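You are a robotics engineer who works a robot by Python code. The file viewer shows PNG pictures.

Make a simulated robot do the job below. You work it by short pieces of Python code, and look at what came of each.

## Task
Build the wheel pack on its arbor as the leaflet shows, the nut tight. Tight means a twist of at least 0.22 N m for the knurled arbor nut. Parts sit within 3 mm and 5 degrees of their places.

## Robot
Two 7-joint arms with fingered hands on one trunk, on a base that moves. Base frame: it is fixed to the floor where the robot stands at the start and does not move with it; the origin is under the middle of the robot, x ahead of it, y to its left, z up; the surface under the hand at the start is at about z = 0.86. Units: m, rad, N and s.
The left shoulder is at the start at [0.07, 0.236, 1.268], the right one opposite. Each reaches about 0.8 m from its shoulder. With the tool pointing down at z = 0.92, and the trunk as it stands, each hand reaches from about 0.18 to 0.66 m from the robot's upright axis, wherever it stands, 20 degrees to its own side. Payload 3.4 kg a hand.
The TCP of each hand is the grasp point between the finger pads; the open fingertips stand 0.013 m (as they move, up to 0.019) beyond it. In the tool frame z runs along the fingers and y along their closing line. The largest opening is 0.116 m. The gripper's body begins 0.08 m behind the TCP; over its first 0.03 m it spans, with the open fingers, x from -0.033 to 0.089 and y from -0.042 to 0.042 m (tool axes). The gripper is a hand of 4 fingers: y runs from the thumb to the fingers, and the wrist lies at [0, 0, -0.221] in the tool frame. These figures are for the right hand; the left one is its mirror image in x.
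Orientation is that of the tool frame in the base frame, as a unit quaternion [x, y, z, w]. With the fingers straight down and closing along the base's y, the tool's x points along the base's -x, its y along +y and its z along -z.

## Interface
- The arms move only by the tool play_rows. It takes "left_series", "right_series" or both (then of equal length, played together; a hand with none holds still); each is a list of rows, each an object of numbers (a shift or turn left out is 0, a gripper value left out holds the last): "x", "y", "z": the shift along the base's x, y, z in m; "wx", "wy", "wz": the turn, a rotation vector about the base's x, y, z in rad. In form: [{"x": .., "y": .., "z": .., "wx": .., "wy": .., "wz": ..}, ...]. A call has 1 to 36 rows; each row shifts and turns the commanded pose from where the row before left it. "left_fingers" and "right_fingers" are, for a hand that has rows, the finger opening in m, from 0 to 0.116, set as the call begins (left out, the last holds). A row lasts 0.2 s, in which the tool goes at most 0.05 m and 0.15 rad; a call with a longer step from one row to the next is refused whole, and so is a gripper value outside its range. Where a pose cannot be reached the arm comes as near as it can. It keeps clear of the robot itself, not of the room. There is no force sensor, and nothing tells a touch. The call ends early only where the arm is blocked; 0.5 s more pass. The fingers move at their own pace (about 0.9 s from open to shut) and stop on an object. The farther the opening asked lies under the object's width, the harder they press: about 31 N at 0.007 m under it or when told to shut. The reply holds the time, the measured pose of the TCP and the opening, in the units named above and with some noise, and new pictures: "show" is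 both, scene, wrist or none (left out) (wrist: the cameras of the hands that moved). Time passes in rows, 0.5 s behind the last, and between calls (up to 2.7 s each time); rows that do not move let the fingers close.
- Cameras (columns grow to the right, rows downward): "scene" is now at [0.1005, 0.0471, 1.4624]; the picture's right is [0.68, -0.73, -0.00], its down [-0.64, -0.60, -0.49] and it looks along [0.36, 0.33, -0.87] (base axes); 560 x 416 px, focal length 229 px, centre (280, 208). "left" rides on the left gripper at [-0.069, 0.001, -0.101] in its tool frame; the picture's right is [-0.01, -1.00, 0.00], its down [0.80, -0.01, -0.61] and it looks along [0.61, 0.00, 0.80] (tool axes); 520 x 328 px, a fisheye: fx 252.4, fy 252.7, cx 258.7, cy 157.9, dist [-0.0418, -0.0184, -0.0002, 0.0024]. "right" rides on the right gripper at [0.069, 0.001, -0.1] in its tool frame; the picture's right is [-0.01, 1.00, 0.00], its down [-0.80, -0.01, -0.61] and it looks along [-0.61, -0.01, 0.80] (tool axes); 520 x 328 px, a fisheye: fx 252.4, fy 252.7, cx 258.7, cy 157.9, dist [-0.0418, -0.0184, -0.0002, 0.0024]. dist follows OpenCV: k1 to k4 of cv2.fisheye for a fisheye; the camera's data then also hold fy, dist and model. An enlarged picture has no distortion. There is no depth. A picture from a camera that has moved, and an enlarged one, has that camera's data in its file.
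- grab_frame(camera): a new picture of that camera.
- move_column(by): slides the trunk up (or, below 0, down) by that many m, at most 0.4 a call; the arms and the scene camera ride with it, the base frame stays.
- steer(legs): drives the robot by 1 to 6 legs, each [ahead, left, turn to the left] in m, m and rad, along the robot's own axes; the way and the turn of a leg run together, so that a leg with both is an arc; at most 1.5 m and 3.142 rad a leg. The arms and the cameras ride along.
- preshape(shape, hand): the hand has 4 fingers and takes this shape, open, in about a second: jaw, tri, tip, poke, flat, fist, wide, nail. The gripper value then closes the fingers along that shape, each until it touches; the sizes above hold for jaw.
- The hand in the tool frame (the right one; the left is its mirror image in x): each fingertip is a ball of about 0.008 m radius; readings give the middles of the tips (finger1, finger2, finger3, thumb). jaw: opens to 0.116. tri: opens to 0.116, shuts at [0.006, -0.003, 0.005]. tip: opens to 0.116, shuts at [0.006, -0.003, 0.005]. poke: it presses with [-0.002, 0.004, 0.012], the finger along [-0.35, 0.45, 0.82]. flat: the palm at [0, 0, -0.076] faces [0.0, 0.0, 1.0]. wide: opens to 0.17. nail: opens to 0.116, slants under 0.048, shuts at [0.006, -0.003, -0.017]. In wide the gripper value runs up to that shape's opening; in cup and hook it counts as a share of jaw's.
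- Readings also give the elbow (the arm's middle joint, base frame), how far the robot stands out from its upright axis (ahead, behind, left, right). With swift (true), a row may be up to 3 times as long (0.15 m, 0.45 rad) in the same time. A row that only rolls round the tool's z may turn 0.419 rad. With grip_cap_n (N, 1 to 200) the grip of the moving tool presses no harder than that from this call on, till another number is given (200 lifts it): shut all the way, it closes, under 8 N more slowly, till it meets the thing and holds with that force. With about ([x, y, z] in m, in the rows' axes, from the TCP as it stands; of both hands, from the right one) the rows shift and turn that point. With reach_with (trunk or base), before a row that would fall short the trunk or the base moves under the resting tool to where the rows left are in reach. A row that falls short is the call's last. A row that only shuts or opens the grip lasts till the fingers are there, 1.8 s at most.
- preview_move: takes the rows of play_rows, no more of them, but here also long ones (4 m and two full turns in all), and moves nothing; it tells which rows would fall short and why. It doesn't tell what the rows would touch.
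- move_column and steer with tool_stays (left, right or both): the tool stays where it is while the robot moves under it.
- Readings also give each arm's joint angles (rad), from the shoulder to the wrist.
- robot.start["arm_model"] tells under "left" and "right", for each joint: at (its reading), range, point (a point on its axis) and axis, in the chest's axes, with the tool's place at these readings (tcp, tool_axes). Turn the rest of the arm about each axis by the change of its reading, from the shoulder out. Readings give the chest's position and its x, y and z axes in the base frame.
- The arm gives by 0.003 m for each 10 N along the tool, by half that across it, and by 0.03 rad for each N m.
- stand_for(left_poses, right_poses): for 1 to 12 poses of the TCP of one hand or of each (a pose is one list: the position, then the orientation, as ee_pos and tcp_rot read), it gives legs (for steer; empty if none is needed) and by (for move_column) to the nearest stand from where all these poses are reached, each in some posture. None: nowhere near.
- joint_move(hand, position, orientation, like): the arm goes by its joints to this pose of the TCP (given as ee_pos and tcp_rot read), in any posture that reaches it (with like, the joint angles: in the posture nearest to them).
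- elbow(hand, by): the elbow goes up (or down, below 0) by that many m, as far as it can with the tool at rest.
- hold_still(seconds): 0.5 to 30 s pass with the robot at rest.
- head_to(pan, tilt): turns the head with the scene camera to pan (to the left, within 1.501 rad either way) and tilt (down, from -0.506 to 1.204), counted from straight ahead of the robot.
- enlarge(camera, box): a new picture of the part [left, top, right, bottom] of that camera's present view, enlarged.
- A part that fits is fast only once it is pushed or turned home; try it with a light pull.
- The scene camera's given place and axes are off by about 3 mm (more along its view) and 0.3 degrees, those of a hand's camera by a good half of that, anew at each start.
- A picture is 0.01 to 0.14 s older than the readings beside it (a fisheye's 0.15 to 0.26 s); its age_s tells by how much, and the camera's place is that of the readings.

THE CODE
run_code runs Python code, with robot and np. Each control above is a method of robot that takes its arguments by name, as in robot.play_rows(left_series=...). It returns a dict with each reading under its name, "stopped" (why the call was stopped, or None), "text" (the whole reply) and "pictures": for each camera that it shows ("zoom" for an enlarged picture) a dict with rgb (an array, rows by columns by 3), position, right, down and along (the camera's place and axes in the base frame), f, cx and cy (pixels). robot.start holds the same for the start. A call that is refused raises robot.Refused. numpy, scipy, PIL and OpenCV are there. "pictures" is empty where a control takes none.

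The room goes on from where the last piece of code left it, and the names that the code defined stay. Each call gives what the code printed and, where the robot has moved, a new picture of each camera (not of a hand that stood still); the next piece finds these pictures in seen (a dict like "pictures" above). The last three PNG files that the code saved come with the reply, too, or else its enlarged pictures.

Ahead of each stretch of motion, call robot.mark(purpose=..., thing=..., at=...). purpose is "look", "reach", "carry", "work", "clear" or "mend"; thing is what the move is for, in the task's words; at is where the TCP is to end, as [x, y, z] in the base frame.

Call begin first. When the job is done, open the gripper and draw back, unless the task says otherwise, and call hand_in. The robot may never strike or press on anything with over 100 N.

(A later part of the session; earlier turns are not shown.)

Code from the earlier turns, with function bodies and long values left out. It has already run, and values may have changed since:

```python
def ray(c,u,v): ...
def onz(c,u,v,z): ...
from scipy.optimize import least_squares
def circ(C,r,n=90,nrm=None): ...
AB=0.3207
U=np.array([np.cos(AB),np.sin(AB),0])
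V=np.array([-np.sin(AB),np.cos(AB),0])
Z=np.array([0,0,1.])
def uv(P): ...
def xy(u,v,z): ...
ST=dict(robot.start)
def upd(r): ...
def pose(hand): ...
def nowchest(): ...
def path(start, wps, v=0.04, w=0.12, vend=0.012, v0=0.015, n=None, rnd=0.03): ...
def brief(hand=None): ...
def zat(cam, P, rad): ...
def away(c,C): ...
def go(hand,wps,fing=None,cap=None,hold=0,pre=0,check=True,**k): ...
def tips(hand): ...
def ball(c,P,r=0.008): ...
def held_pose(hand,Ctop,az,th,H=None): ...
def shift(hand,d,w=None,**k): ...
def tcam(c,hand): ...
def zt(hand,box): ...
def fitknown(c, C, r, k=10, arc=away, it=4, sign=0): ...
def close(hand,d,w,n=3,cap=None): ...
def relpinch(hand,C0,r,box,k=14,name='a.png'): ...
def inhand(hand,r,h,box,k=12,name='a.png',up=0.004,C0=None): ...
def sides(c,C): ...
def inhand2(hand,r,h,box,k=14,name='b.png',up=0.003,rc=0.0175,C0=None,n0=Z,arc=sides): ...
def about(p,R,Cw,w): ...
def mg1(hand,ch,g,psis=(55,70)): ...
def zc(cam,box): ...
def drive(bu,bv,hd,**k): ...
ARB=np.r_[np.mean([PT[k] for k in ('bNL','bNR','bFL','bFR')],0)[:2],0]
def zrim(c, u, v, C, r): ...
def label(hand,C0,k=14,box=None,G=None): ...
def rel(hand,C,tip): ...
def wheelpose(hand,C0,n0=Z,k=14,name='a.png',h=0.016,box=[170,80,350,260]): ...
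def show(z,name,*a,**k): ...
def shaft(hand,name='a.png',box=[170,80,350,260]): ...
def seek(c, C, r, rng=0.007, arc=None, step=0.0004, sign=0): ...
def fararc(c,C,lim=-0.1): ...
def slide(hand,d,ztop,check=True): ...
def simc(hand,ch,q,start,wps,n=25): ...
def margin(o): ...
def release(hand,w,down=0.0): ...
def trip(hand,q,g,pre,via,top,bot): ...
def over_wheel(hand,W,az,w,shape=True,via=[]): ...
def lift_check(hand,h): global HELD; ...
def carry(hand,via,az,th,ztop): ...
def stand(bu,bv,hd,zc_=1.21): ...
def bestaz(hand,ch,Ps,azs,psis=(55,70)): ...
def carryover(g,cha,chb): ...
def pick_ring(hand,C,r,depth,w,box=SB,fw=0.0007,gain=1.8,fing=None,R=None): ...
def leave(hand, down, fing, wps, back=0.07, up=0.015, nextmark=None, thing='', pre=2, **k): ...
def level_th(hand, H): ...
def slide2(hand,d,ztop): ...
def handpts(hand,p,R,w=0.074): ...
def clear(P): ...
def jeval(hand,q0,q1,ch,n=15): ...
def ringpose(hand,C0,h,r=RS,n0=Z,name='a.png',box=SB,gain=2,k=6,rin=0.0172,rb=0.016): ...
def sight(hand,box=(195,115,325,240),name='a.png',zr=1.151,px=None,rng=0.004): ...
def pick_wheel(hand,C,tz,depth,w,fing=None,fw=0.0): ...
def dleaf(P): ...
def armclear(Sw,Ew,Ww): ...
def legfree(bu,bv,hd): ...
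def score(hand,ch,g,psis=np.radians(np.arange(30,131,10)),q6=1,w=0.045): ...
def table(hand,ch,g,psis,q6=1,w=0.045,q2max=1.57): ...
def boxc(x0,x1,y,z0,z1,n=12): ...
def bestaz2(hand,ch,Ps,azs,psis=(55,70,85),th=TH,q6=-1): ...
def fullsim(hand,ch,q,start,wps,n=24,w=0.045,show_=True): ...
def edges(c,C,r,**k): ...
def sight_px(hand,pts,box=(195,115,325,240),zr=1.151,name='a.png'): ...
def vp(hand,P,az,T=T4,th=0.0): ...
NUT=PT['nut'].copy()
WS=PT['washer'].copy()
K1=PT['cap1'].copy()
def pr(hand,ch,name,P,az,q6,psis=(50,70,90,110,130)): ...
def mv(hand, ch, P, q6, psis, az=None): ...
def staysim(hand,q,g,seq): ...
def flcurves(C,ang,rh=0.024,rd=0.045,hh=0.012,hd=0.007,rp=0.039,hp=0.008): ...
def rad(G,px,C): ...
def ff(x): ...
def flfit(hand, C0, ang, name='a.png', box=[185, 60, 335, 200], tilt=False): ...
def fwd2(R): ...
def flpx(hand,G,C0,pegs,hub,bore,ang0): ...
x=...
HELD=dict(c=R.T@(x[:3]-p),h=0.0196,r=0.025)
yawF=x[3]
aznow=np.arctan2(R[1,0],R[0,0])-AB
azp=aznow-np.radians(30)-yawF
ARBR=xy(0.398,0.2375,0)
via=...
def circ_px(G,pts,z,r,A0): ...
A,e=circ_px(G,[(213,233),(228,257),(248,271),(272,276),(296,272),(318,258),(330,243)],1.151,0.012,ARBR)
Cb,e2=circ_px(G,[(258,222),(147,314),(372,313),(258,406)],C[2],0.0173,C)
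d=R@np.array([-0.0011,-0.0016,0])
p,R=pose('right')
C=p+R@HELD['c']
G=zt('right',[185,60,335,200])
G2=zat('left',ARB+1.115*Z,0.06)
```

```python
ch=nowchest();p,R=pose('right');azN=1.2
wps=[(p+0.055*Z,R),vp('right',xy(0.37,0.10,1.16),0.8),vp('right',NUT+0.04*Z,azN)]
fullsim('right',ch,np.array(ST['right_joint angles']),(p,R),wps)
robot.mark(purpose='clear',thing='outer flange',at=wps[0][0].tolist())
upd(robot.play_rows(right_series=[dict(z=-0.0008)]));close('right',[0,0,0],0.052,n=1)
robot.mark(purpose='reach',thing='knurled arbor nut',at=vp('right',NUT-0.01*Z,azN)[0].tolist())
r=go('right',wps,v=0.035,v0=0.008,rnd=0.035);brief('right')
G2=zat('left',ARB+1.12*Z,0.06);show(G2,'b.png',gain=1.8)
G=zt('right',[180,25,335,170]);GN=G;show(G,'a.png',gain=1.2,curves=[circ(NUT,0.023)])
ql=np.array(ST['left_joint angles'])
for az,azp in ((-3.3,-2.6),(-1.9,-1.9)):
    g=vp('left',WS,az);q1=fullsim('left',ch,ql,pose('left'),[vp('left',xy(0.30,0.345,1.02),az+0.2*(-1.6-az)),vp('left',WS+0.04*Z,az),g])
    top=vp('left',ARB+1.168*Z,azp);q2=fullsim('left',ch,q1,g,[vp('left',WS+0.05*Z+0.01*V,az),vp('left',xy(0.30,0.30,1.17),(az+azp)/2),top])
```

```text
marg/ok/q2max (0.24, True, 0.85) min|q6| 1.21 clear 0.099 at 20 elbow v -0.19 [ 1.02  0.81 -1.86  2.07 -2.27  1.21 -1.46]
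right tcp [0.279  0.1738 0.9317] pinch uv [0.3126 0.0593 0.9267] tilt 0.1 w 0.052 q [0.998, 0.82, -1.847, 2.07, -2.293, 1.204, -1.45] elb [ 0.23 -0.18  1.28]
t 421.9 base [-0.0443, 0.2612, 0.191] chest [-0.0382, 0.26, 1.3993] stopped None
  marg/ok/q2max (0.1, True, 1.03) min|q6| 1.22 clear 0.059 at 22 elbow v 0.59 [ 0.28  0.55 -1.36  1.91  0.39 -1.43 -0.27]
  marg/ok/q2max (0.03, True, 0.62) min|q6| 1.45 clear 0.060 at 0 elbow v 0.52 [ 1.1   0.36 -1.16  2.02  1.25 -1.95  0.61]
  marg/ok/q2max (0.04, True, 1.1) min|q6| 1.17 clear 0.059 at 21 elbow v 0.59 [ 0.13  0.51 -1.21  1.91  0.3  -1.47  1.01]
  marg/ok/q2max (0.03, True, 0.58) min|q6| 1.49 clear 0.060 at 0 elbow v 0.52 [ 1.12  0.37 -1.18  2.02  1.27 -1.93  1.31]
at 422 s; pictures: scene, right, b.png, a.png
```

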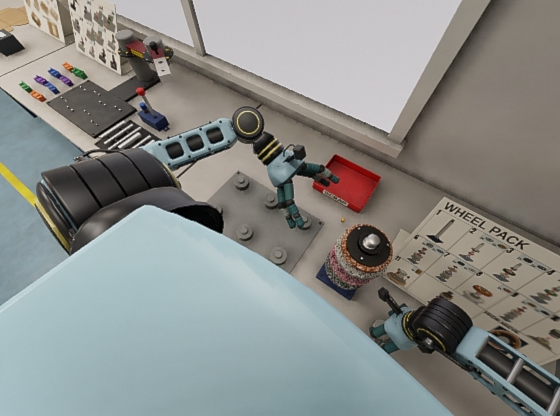

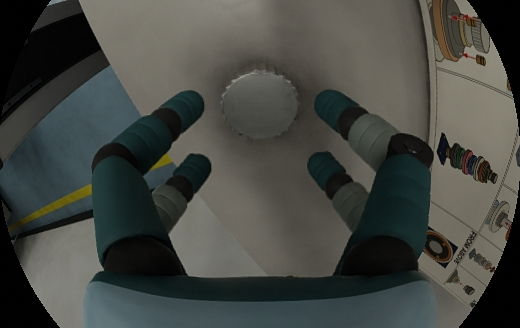

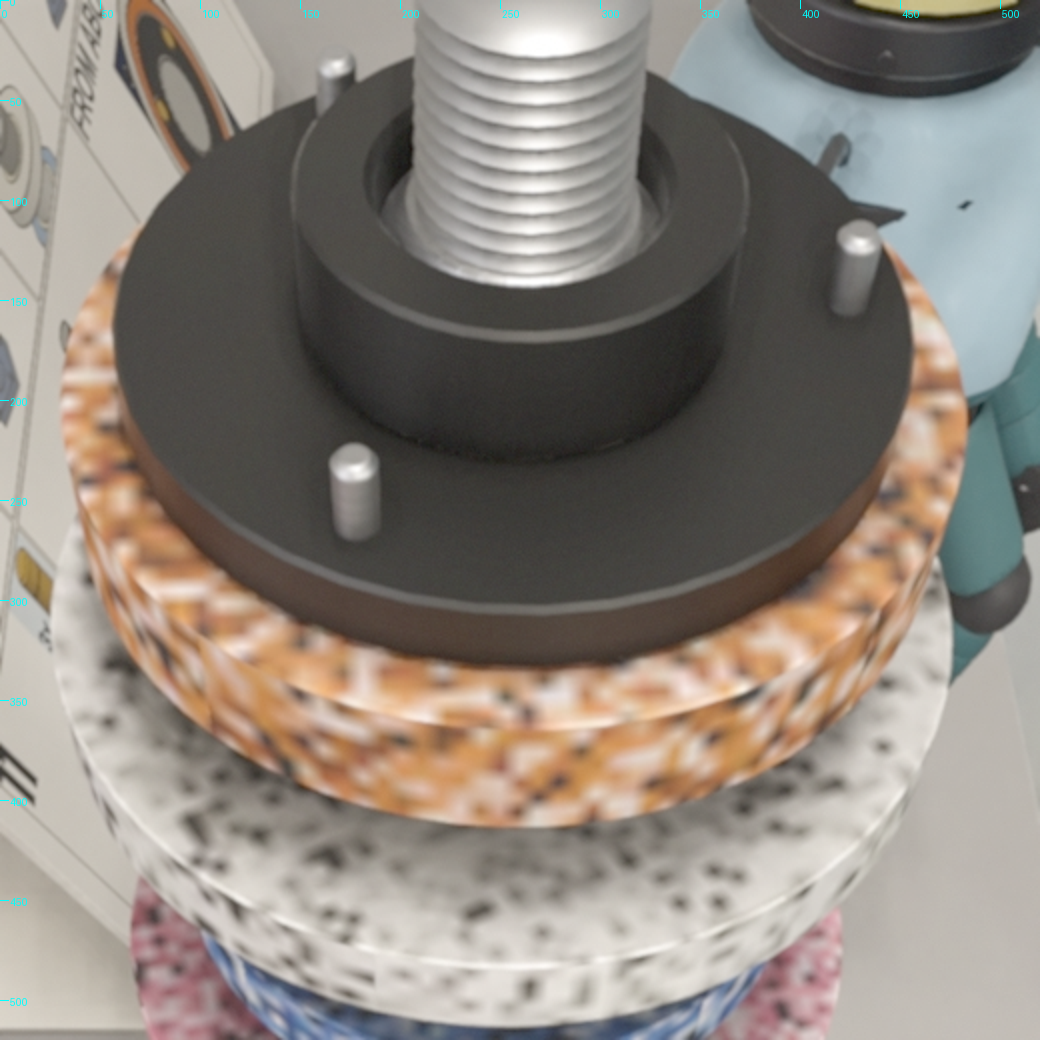

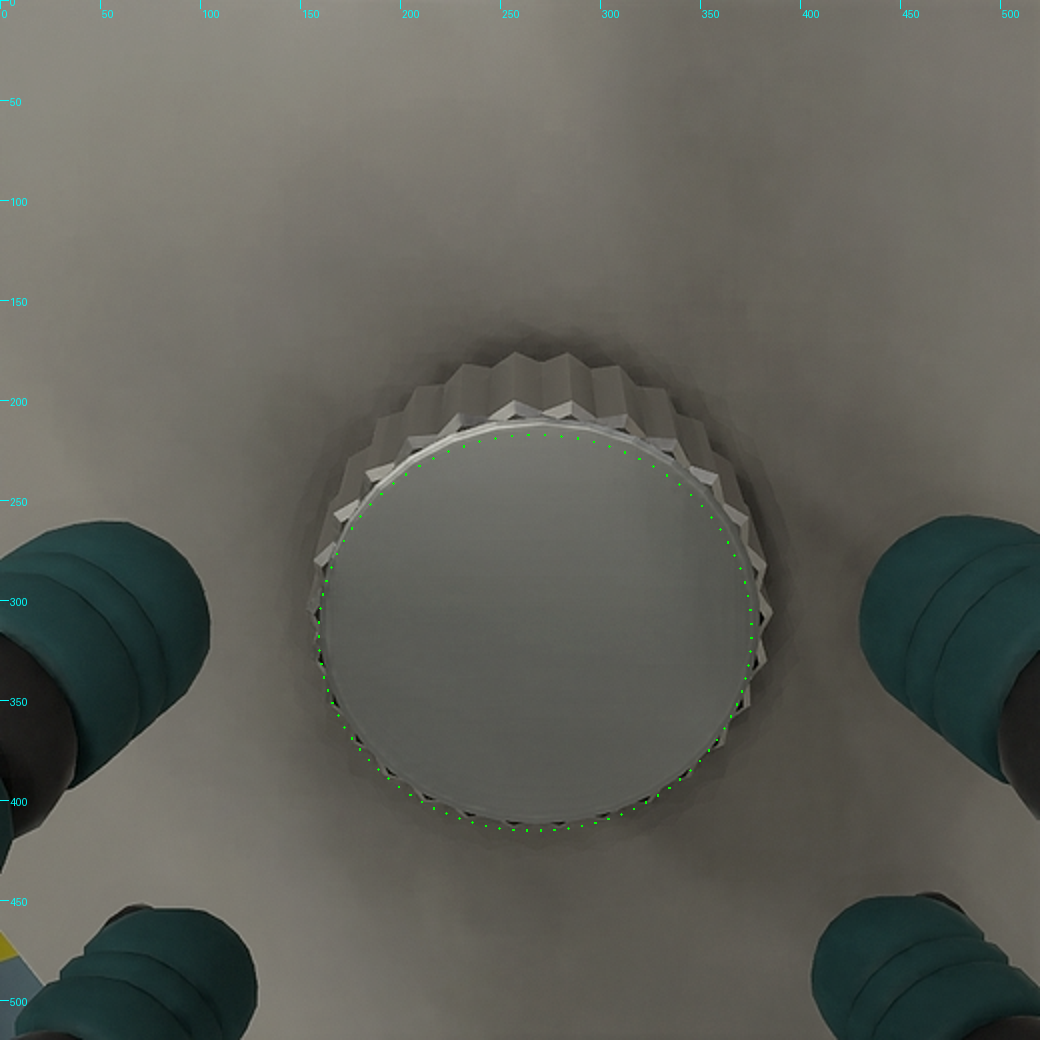

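```python
G=zat('left',WS,0.035);show(G,'a.png',curves=[circ(WS,0.024),circ(WS,0.0125),circ(WS-0.0065*Z,0.024)]);GWa=G
G2=zat('scene',ARB+1.12*Z,0.06);show(G2,'b.png',gain=1.8,pts=[ARB+1.123*Z+0.039*xy(np.cos(a),np.sin(a),0) for a in np.radians([60,180,300])])
G3=zat('left',K1,0.02);show(G3,'c.png',pts=[K1]);GK1=G3
```

```text
at 422 s; pictures: a.png, b.png, c.png
```

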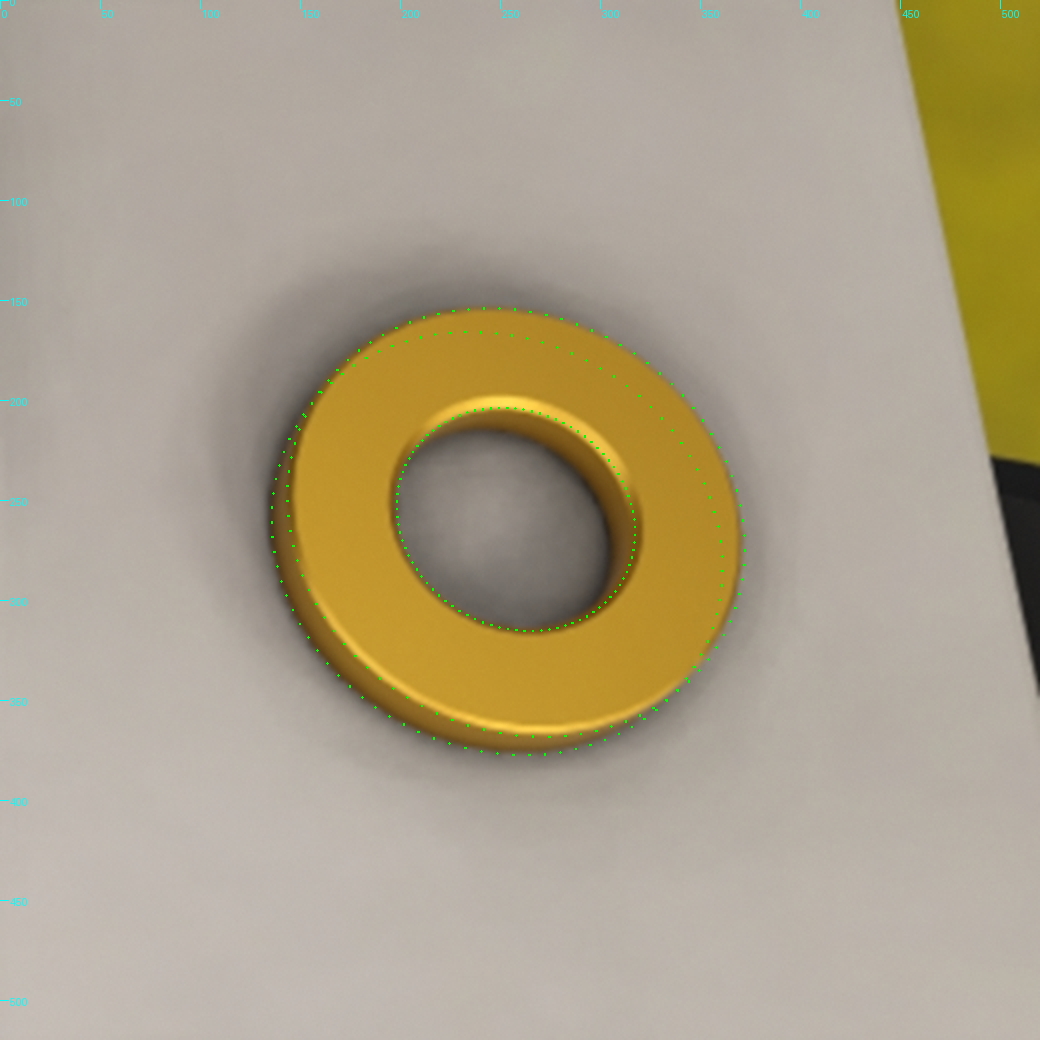

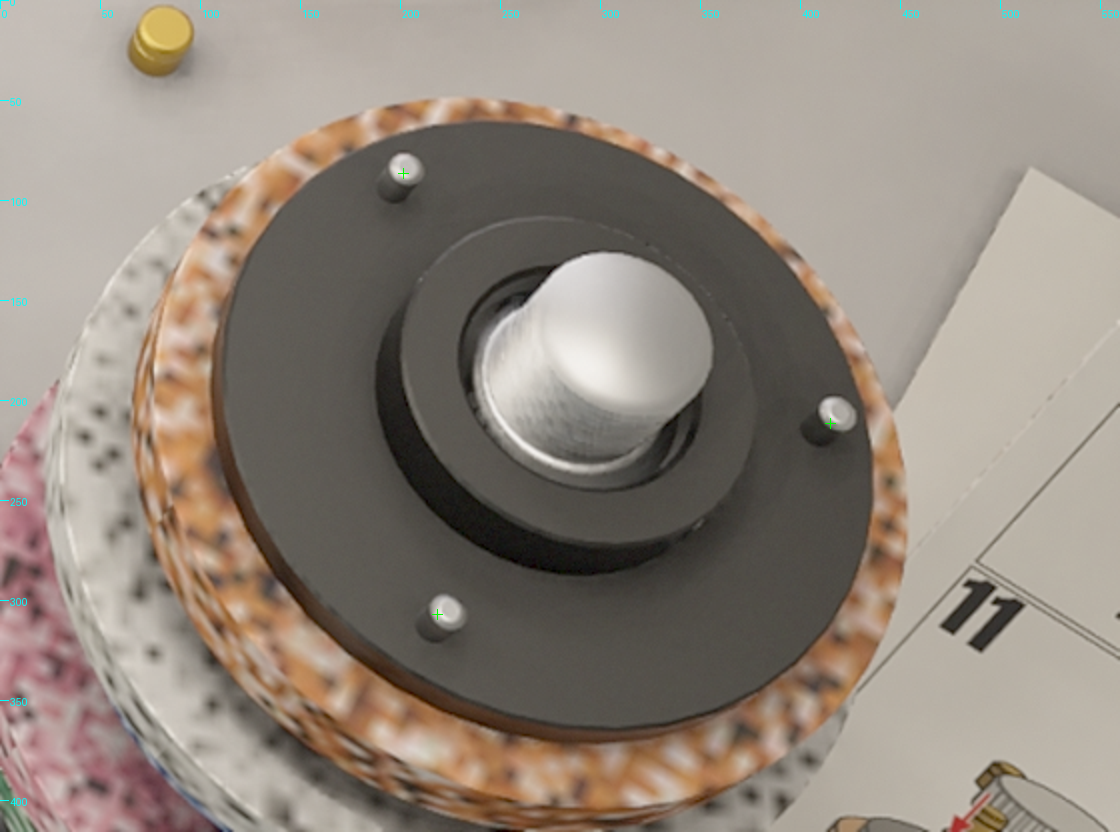

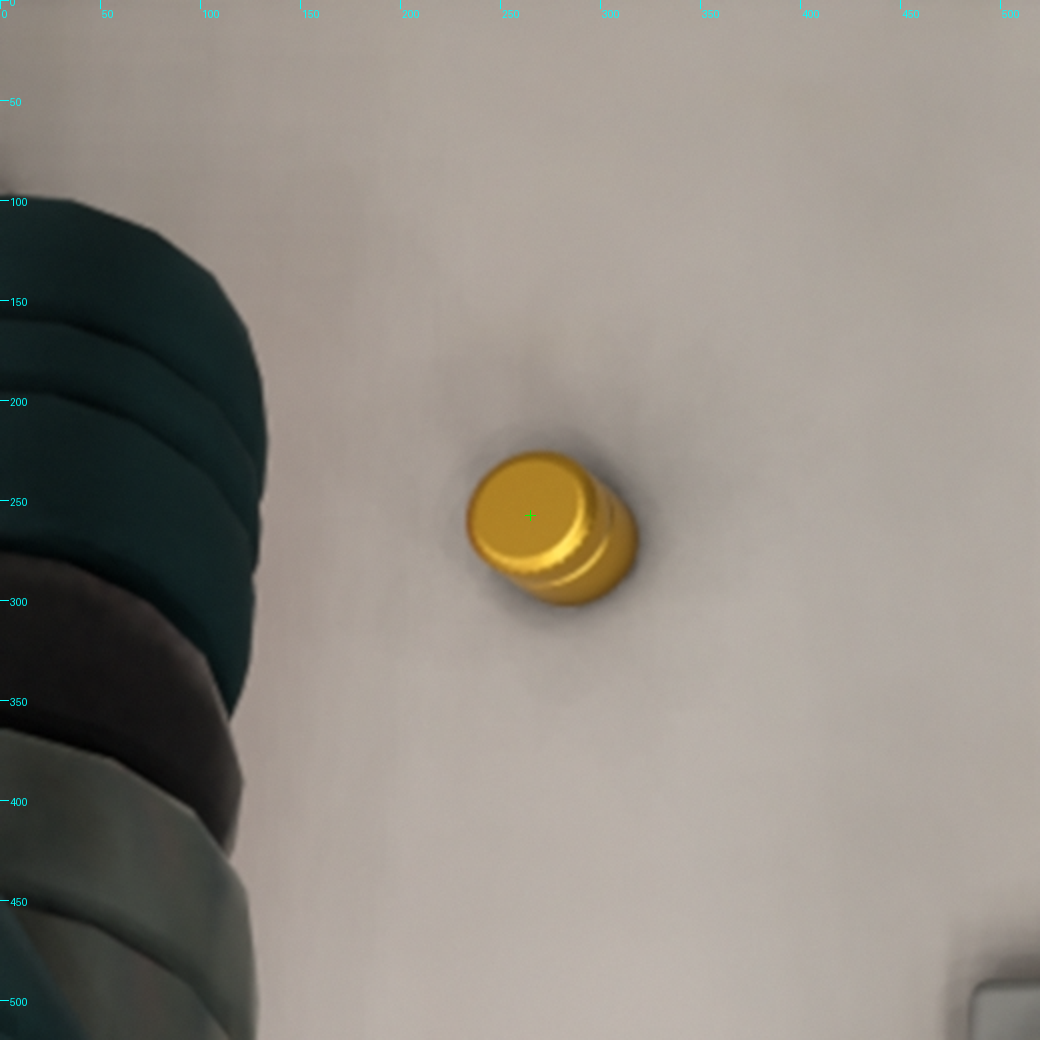

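```python
def dstack(P):
    u=P@U;v=P@V;r=np.hypot(u-0.3987,v-0.236);z=P[:,2]
    return np.minimum(np.hypot(np.maximum(r-0.0625,0),np.maximum(z-1.115,0)),np.hypot(np.maximum(r-0.025,0),np.maximum(z-1.17,0))).min()
azW=-3.35;wps=[vp('left',xy(0.315,0.385,1.01),-2.9,th=np.radians(12)),vp('left',WS+0.03*Z,azW)]
ps=path(pose('left'),wps,n=14,rnd=0.05);print([round(float(dstack(handpts('left',*x,w=0.065))),3) for x in ps])
fullsim('left',ch,ql,pose('left'),wps)
robot.mark(purpose='reach',thing='brass washer',at=vp('left',WS,azW)[0].tolist())
r=go('left',wps,v=0.036,w=0.135,rnd=0.05,fing=0.052);brief('left');print(ST['left_fingertips'])
G=zt('left',[190,40,325,175]);C=seek(G,WS,0.024,rng=0.006,step=0.0006,arc=away(G,WS));C,m,n=fitknown(G,C,0.024,k=5);p,R=pose('left');print(uv(C),m,(R.T@(C-p)*1e3).round(1))
show(G,'a.png',curves=[circ(C,0.024),circ(C,0.0135),circ(C-0.0065*Z,0.024)])
```

```text
[0.079, 0.061, 0.044, 0.032, 0.024, 0.022, 0.026, 0.036, 0.037, 0.028, 0.015, 0.021, 0.033, 0.032]
  marg/ok/q2max (0.23, True, 1.02) min|q6| 1.23 clear 0.053 at 20 elbow v 0.59 [ 0.24  0.56 -1.29  2.01  0.38 -1.53 -0.35]
left tcp [0.1669 0.3692 0.9032] pinch uv [0.2934 0.2938 0.8982] tilt 0.3 w 0.0518 q [0.232, 0.564, -1.299, 2.026, 0.368, -1.532, -0.337] elb [0.22 0.6  1.16]
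t 426.6 base [-0.0443, 0.2612, 0.191] chest [-0.0378, 0.2592, 1.3995] stopped None
[[-0.0193, 0.0338, 0.0042], [0.0187, 0.0341, 0.0044], [0.0193, -0.0349, 0.0047], [-0.0192, -0.0344, 0.0052]]
[0.2752 0.2976 0.8668] 6.222240176645757e-05 [ 0.4 -0.1 36.4]
at 427 s; pictures: scene, left, a.png
```

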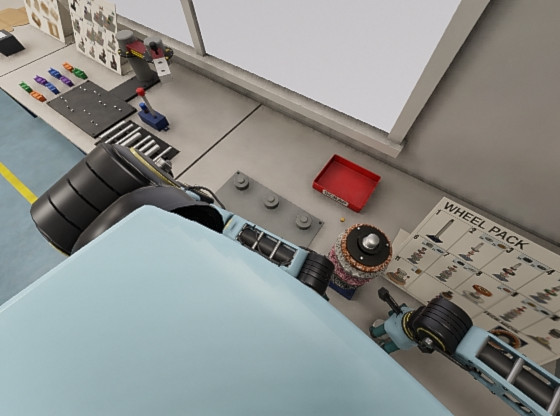

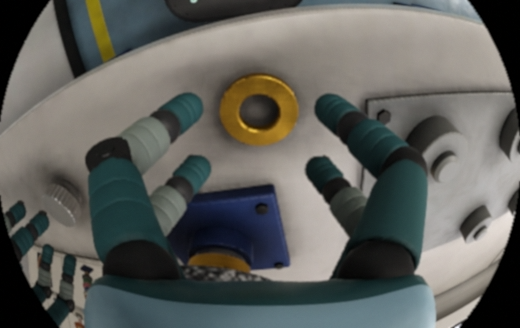

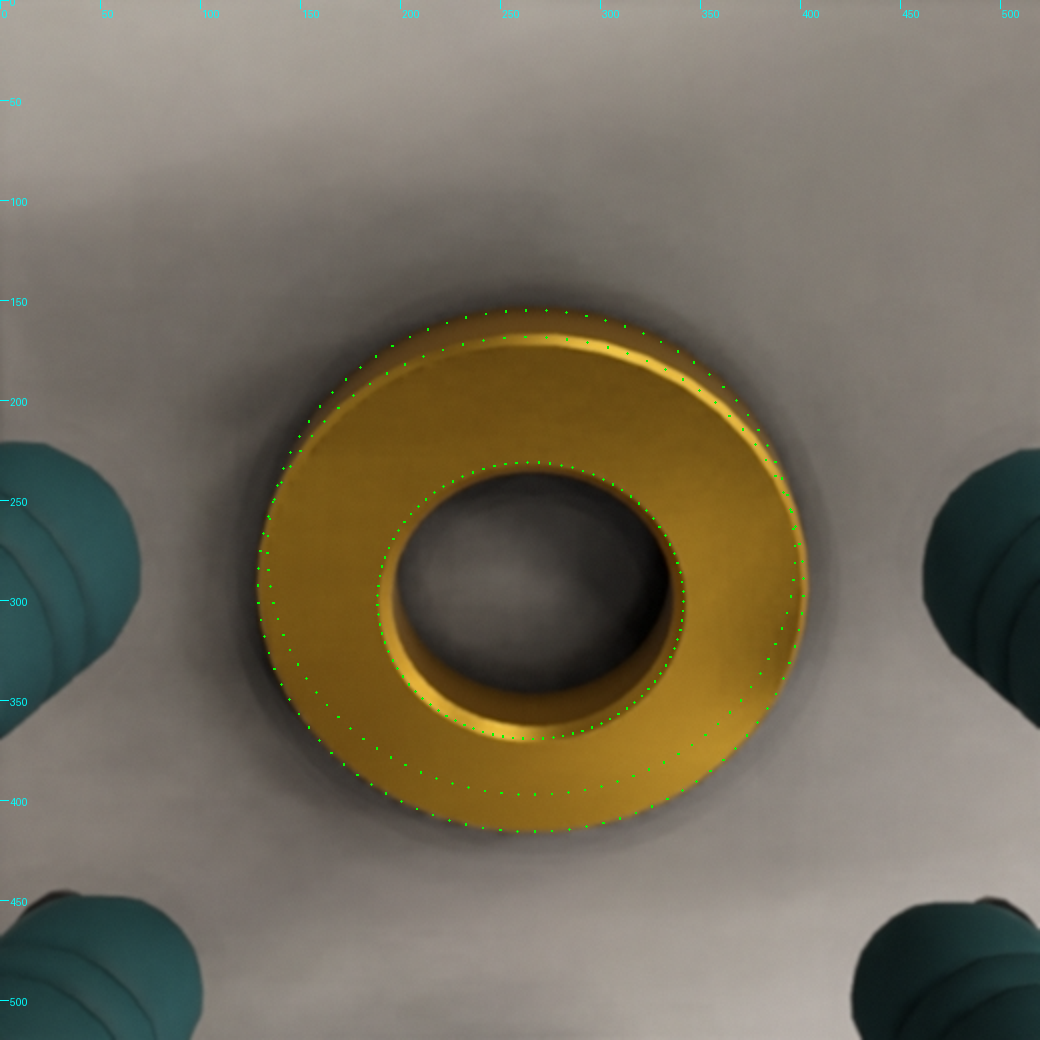

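```python
c=R.T@(C-p);e=R@np.array([c[0],c[1],c[2]-0.0056])
r=go('left',[(p+e,R)],v=0.011,v0=0.006,vend=0.002);brief('left');print(ST['left_fingertips'])
G=zt('left',[190,70,325,205]);C,m,n=fitknown(G,C,0.024,k=14);p,R=pose('left');print(uv(C),m,(R.T@(C-p)*1e3).round(1))
show(G,'a.png',curves=[circ(C,0.024),circ(C,0.0135),circ(C-0.0065*Z,0.024)]+[ball(G,t) for t in tips('left')])
```

```text
left tcp [0.1661 0.369  0.8736] pinch uv [0.2925 0.2939 0.8686] tilt 0.2 w 0.0521 q [0.22, 0.543, -1.312, 1.922, 0.349, -1.449, -0.356] elb [0.22 0.59 1.16]
t 428.2 base [-0.0443, 0.2612, 0.191] chest [-0.0379, 0.2592, 1.3995] stopped None
[[-0.0193, 0.0338, 0.0042], [0.0187, 0.0341, 0.0044], [0.0193, -0.0349, 0.0047], [-0.0192, -0.0344, 0.0052]]
[0.2735 0.297  0.8674] 4.671984411814059e-05 [-0.3  0.9  6.2]
at 428 s; pictures: scene, left, a.png
```

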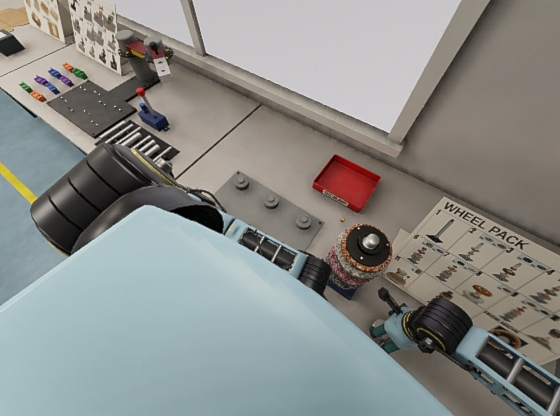

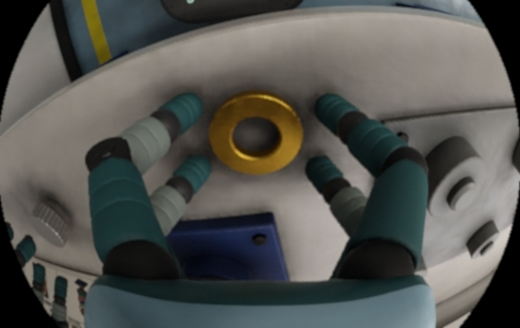

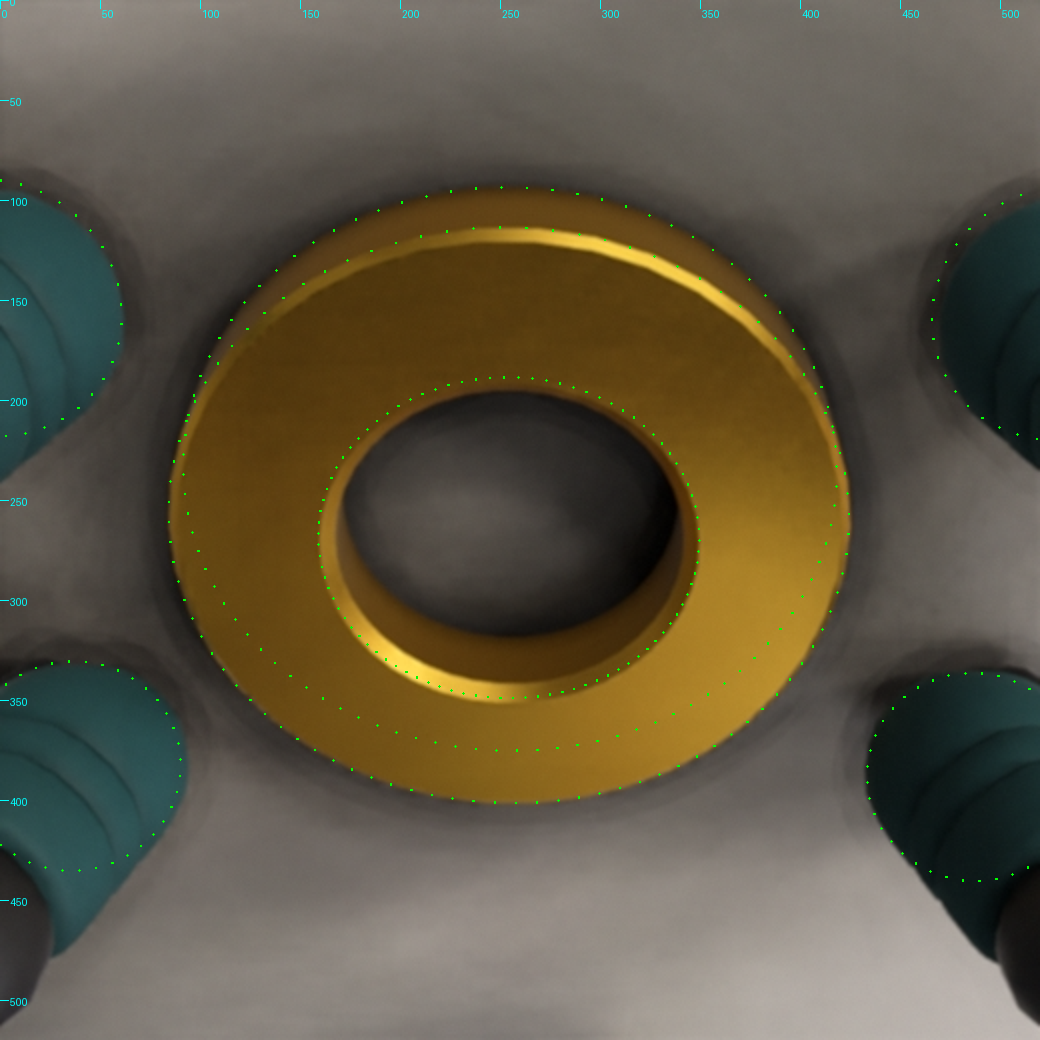

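```python
e=R@np.array([-0.0003,0.0008,0.0012])
close('left',e,0.015,n=4,cap=12);print(ST['left_grip_width'],ST['left_fingertips'])
def wfit(hand,C0,name='a.png',box=[190,70,325,205],k=10):
    p,R=pose(hand);G=zt(hand,box);C=np.array(C0,float);n=Z.copy()
    for it in range(4):
        kk=k if it==0 else 3;ex=R[:,0]*(1 if hand=='right' else -1)   # toward the camera
        D=[(0.024,0.0003,edges(G,C,0.024,k=kk,nrm=n,arc=lambda q:q@ex<-0.0205 or abs(q@ex)<0.004)),(0.024,0.0065,edges(G,C-0.0065*n,0.024,k=kk,nrm=n,arc=lambda q:q@ex>0.0205)),
           (0.0125,0.001,edges(G,C-0.001*n,0.0125,k=kk,nrm=n,arc=lambda q:q@ex>0.004)),(0.0125,0.0058,edges(G,C-0.0058*n,0.0125,k=kk,nrm=n,arc=lambda q:q@ex<-0.003))]
        D=[(a,b,np.array([ray(G,u,v) for u,v in E])) for a,b,E in D if len(E)]
        def ff(x):
            return np.concatenate([np.linalg.norm(G['position']+d*((x[2]-dz-G['position'][2])/d[:,2])[:,None]-(x-dz*Z),axis=1)-r_ for r_,dz,d in D])
        s=least_squares(ff,C,loss='cauchy',f_scale=0.00015,x_scale=0.001);C=s.x
    print('washer in tool',(R.T@(C-p)*1e3).round(1),uv(C),'res %.2f'%(np.median(abs(s.fun))*1e3))
    show(G,name,curves=[circ(C,0.024),circ(C,0.0135),circ(C-0.0065*Z,0.024),circ(C-0.0058*Z,0.0125)]);return C,G
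C,G=wfit('left',C,name='b.png')
robot.mark(purpose='carry',thing='brass washer',at=vp('left',ARB+1.137*Z,-2.6)[0].tolist())
c=pose('left')[1].T@(C-pose('left')[0])
shift('left',0.015*Z,v=0.006,v0=0.003,vend=0.006);print(ST['left_grip_width'],ST['left_fingertips'])
p,R=pose('left');C,G=wfit('left',p+R@c)
```

```text
0.0335 [[-0.0193, 0.0221, 0.0037], [0.0187, 0.0205, 0.0038], [0.0188, -0.0232, 0.0045], [-0.0183, -0.0229, 0.0024]]
washer in tool [-0.2 -0.6  6.7] [0.2749 0.2964 0.8659] res 0.15
0.0268 [[-0.019, 0.0183, 0.0031], [0.0192, 0.0166, 0.0029], [0.019, -0.0183, 0.003], [-0.0186, -0.0195, 0.0024]]
washer in tool [ 1.9 -0.8  8.7] [0.2766 0.296  0.8772] res 0.10
at 430 s; pictures: scene, left, b.png, a.png
```

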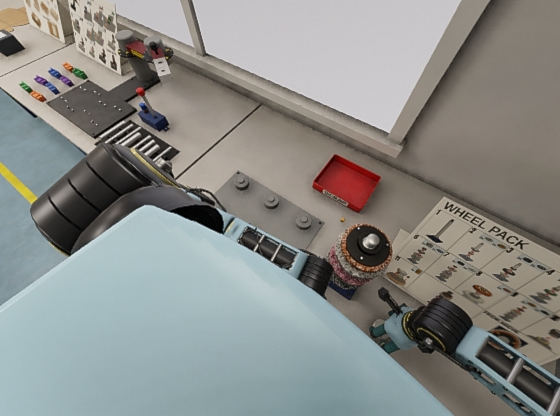

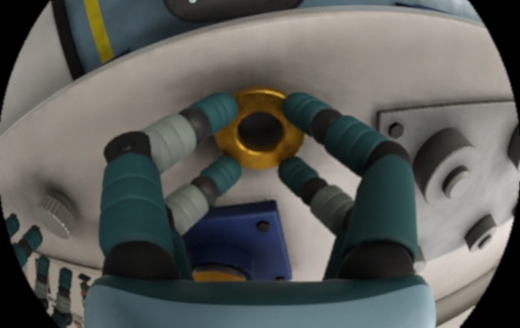

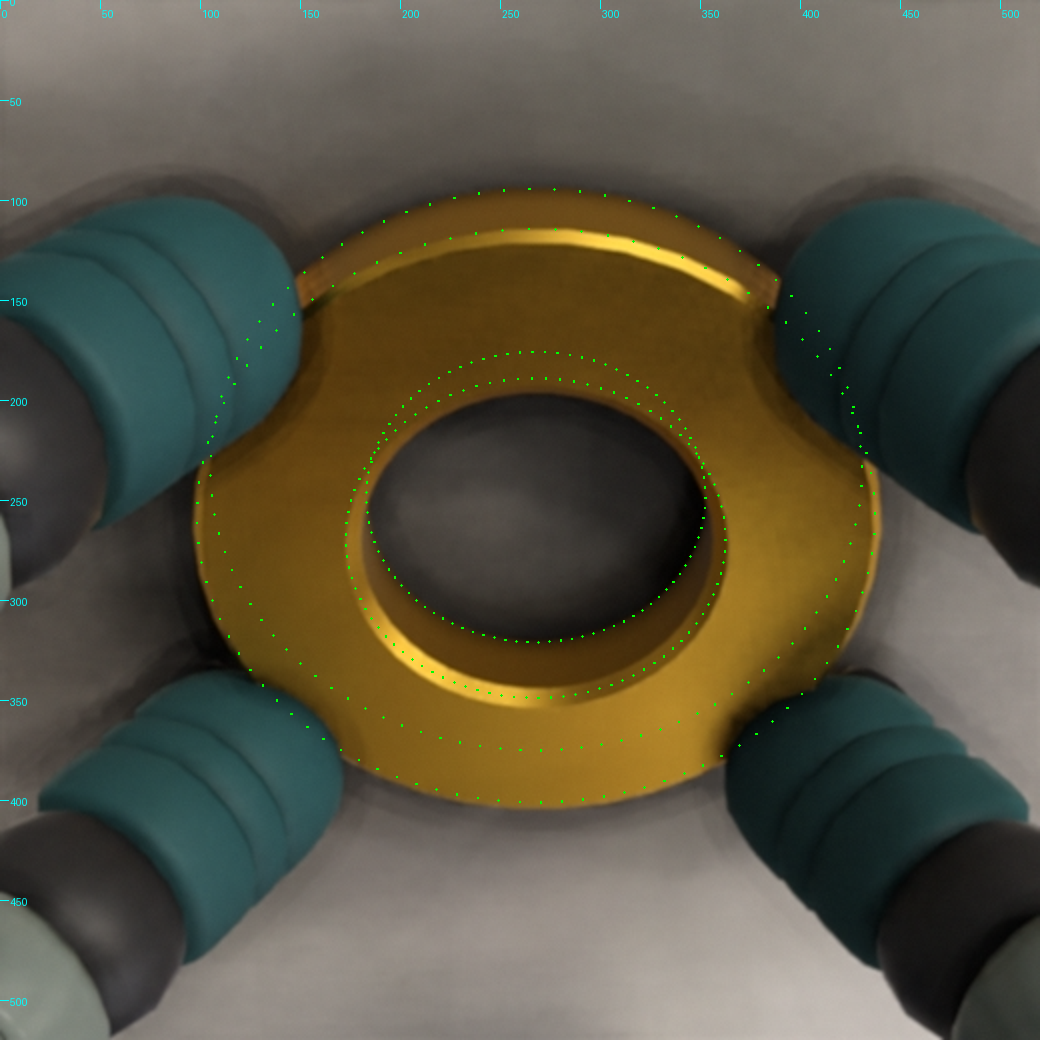

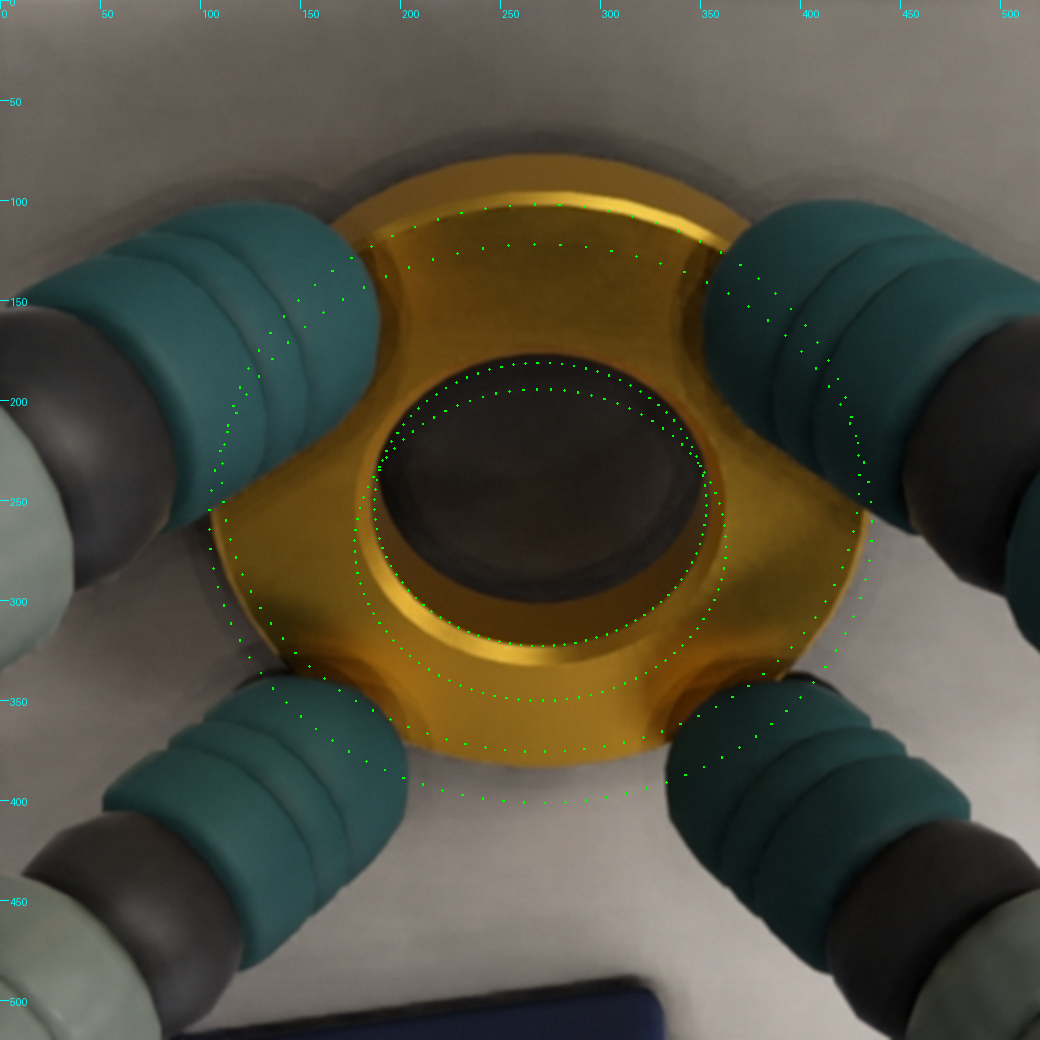

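```python
brief('left');p,R=pose('left')
G=zt('left',[190,60,325,195]);W0=xy(0.2745,0.2968,0.8672)
show(G,'a.png',curves=[circ(W0,0.024),circ(W0,0.0135),circ(W0-0.0065*Z,0.024)])
G2=zat('right',W0,0.05);show(G2,'b.png',gain=1.6)
```

```text
left tcp [0.1674 0.3672 0.8859] pinch uv [0.2932 0.2918 0.8809] tilt 0.3 w 0.0268 q [0.225, 0.548, -1.307, 1.967, 0.354, -1.487, -0.347] elb [0.22 0.59 1.16]
t 430.5 base [-0.0443, 0.2612, 0.191] chest [-0.0378, 0.2592, 1.3994] stopped None
Traceback (most recent call last):
  File "code183", line 4, in <module>
    G2=zat('right',W0,0.05);show(G2,'b.png',gain=1.6)
  File "code24", line 10, in zat
    return zc(cam,b)
  File "code62", line 2, in zc
    def zc(cam,box): return cc(zz(cam,box),cam)
                               ~~^^^^^^^^^
  File "code7", line 3, in zz
    z=robot.enlarge(camera=cam,box=[float(b) for b in box])['pictures']['zoom']
      ~~~~~~~~~~~~~^^^^^^^^^^^^^^^^^^^^^^^^^^^^^^^^^^^^^^^^
Refused: -46.360872103405455 is not a number from 0 to 328
at 430 s; pictures: a.png
```

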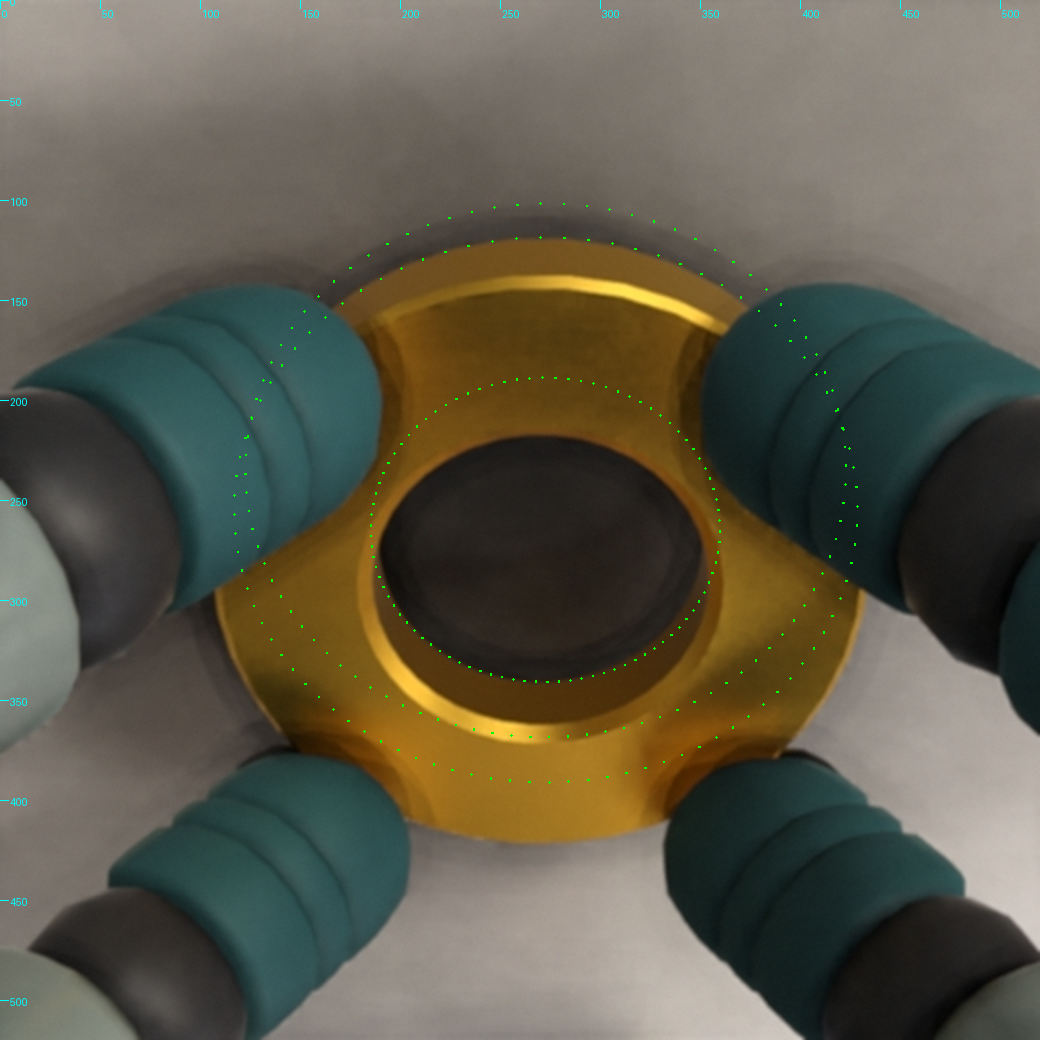

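```python
G=zt('left',[205,135,265,180]);show(G,'a.png',gain=1.8,curves=[ball(G,t) for t in tips('left')])
G=zt('left',[255,135,315,180]);show(G,'b.png',gain=1.8,curves=[ball(G,t) for t in tips('left')])
print(G.get('age_s'))
G=zt('left',[190,60,325,195])
def wpx(G,far,nearb,bn,bf,sides):
    def ff(C): return np.array([rad(G,q,C-0.0003*Z)-0.024 for q in far+sides]+[rad(G,q,C-0.0065*Z)-0.024 for q in nearb]+[rad(G,q,C-0.001*Z)-0.0125 for q in bn]+[rad(G,q,C-0.0058*Z)-0.0125 for q in bf])
    s=least_squares(ff,W0,x_scale=0.001);p,R=pose('left');print((R.T@(s.x-p)*1e3).round(1),uv(s.x),(s.fun*1e3).round(2));return s.x
wpx(G,[(270,422)],[(272,119)],[(271,218)],[(270,341)],[(108,297),(432,297)])
```

```text
0.162
[-0.9 -0.7 10. ] [0.2738 0.2965 0.8759] [ 0.36 -0.15 -0.15  0.23 -0.33 -0.45]
at 430 s; pictures: a.png, b.png
```

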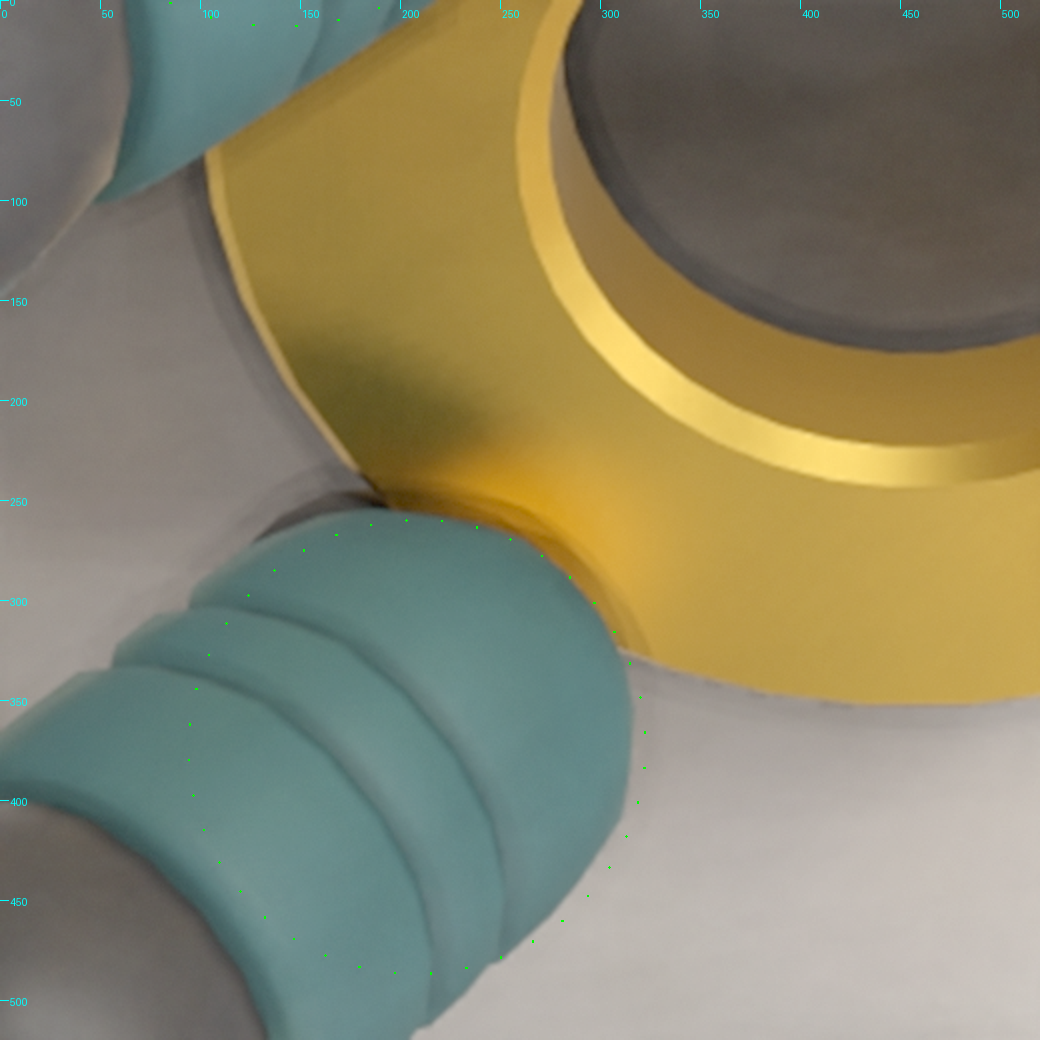

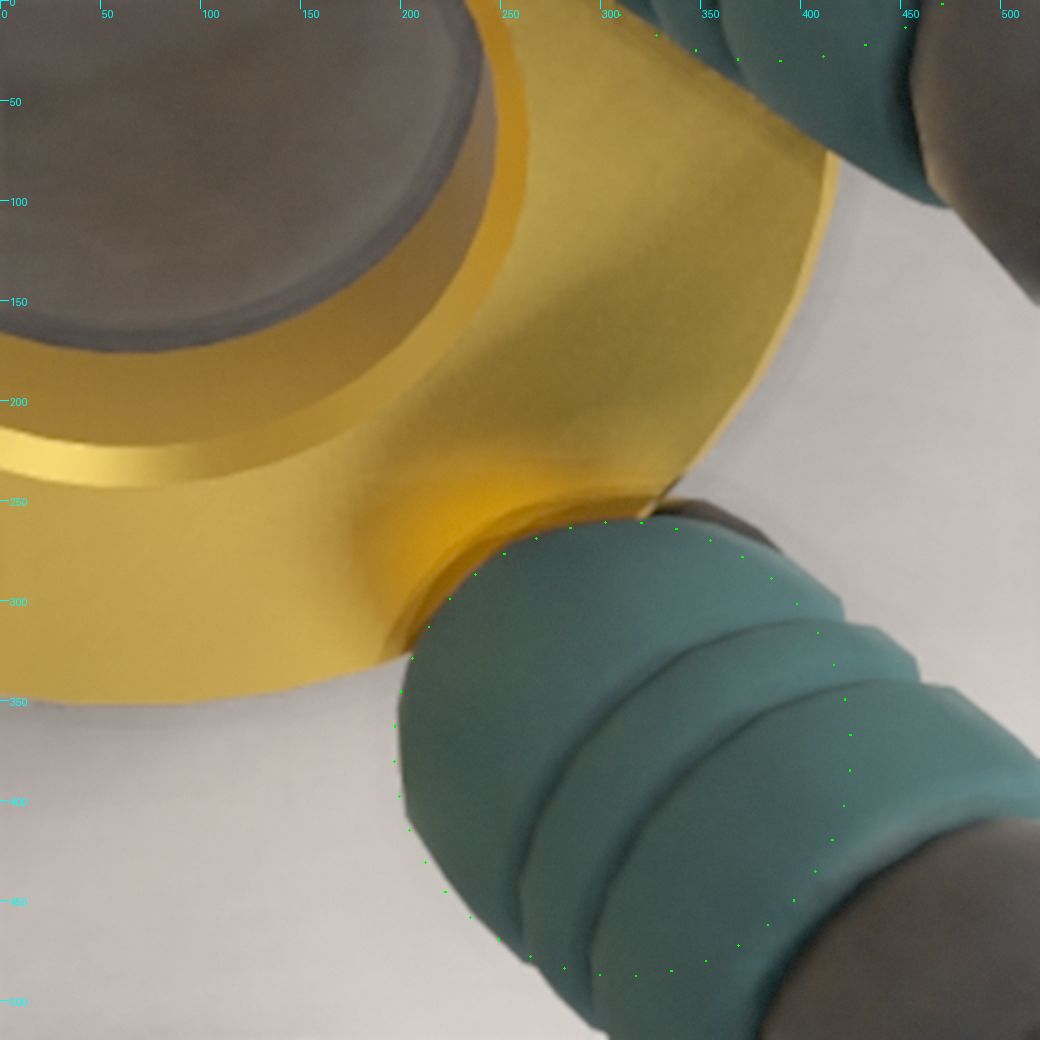

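```python
import inspect
brief()
print(ST['left_fingertips'])
g=robot.grab_frame(camera='left')['pictures']['left']
from PIL import Image
Image.fromarray(g['rgb']).resize((1040,656)).save('l.png')
G=zt('left',(190,90,330,230));show(G,'a.png',gain=1.2)
g=robot.grab_frame(camera='scene')['pictures']['scene']
Image.fromarray(g['rgb']).resize((1120,832)).save('s.png')
```

```text
left tcp [0.1674 0.3672 0.8859] pinch uv [0.2932 0.2918 0.8809] tilt 0.3 w 0.0268 q [0.225, 0.548, -1.307, 1.967, 0.354, -1.487, -0.347] elb [0.22 0.59 1.16]
right tcp [0.2787 0.1728 0.9302] pinch uv [0.312  0.0584 0.9252] tilt 0.1 w 0.052 q [0.998, 0.82, -1.847, 2.07, -2.293, 1.204, -1.45] elb [ 0.23 -0.18  1.28]
t 430.5 base [-0.0443, 0.2612, 0.191] chest [-0.0378, 0.2592, 1.3994] stopped None
[[-0.019, 0.0183, 0.0031], [0.0192, 0.0166, 0.0029], [0.019, -0.0183, 0.003], [-0.0186, -0.0195, 0.0024]]
at 430 s; pictures: l.png, a.png, s.png
```

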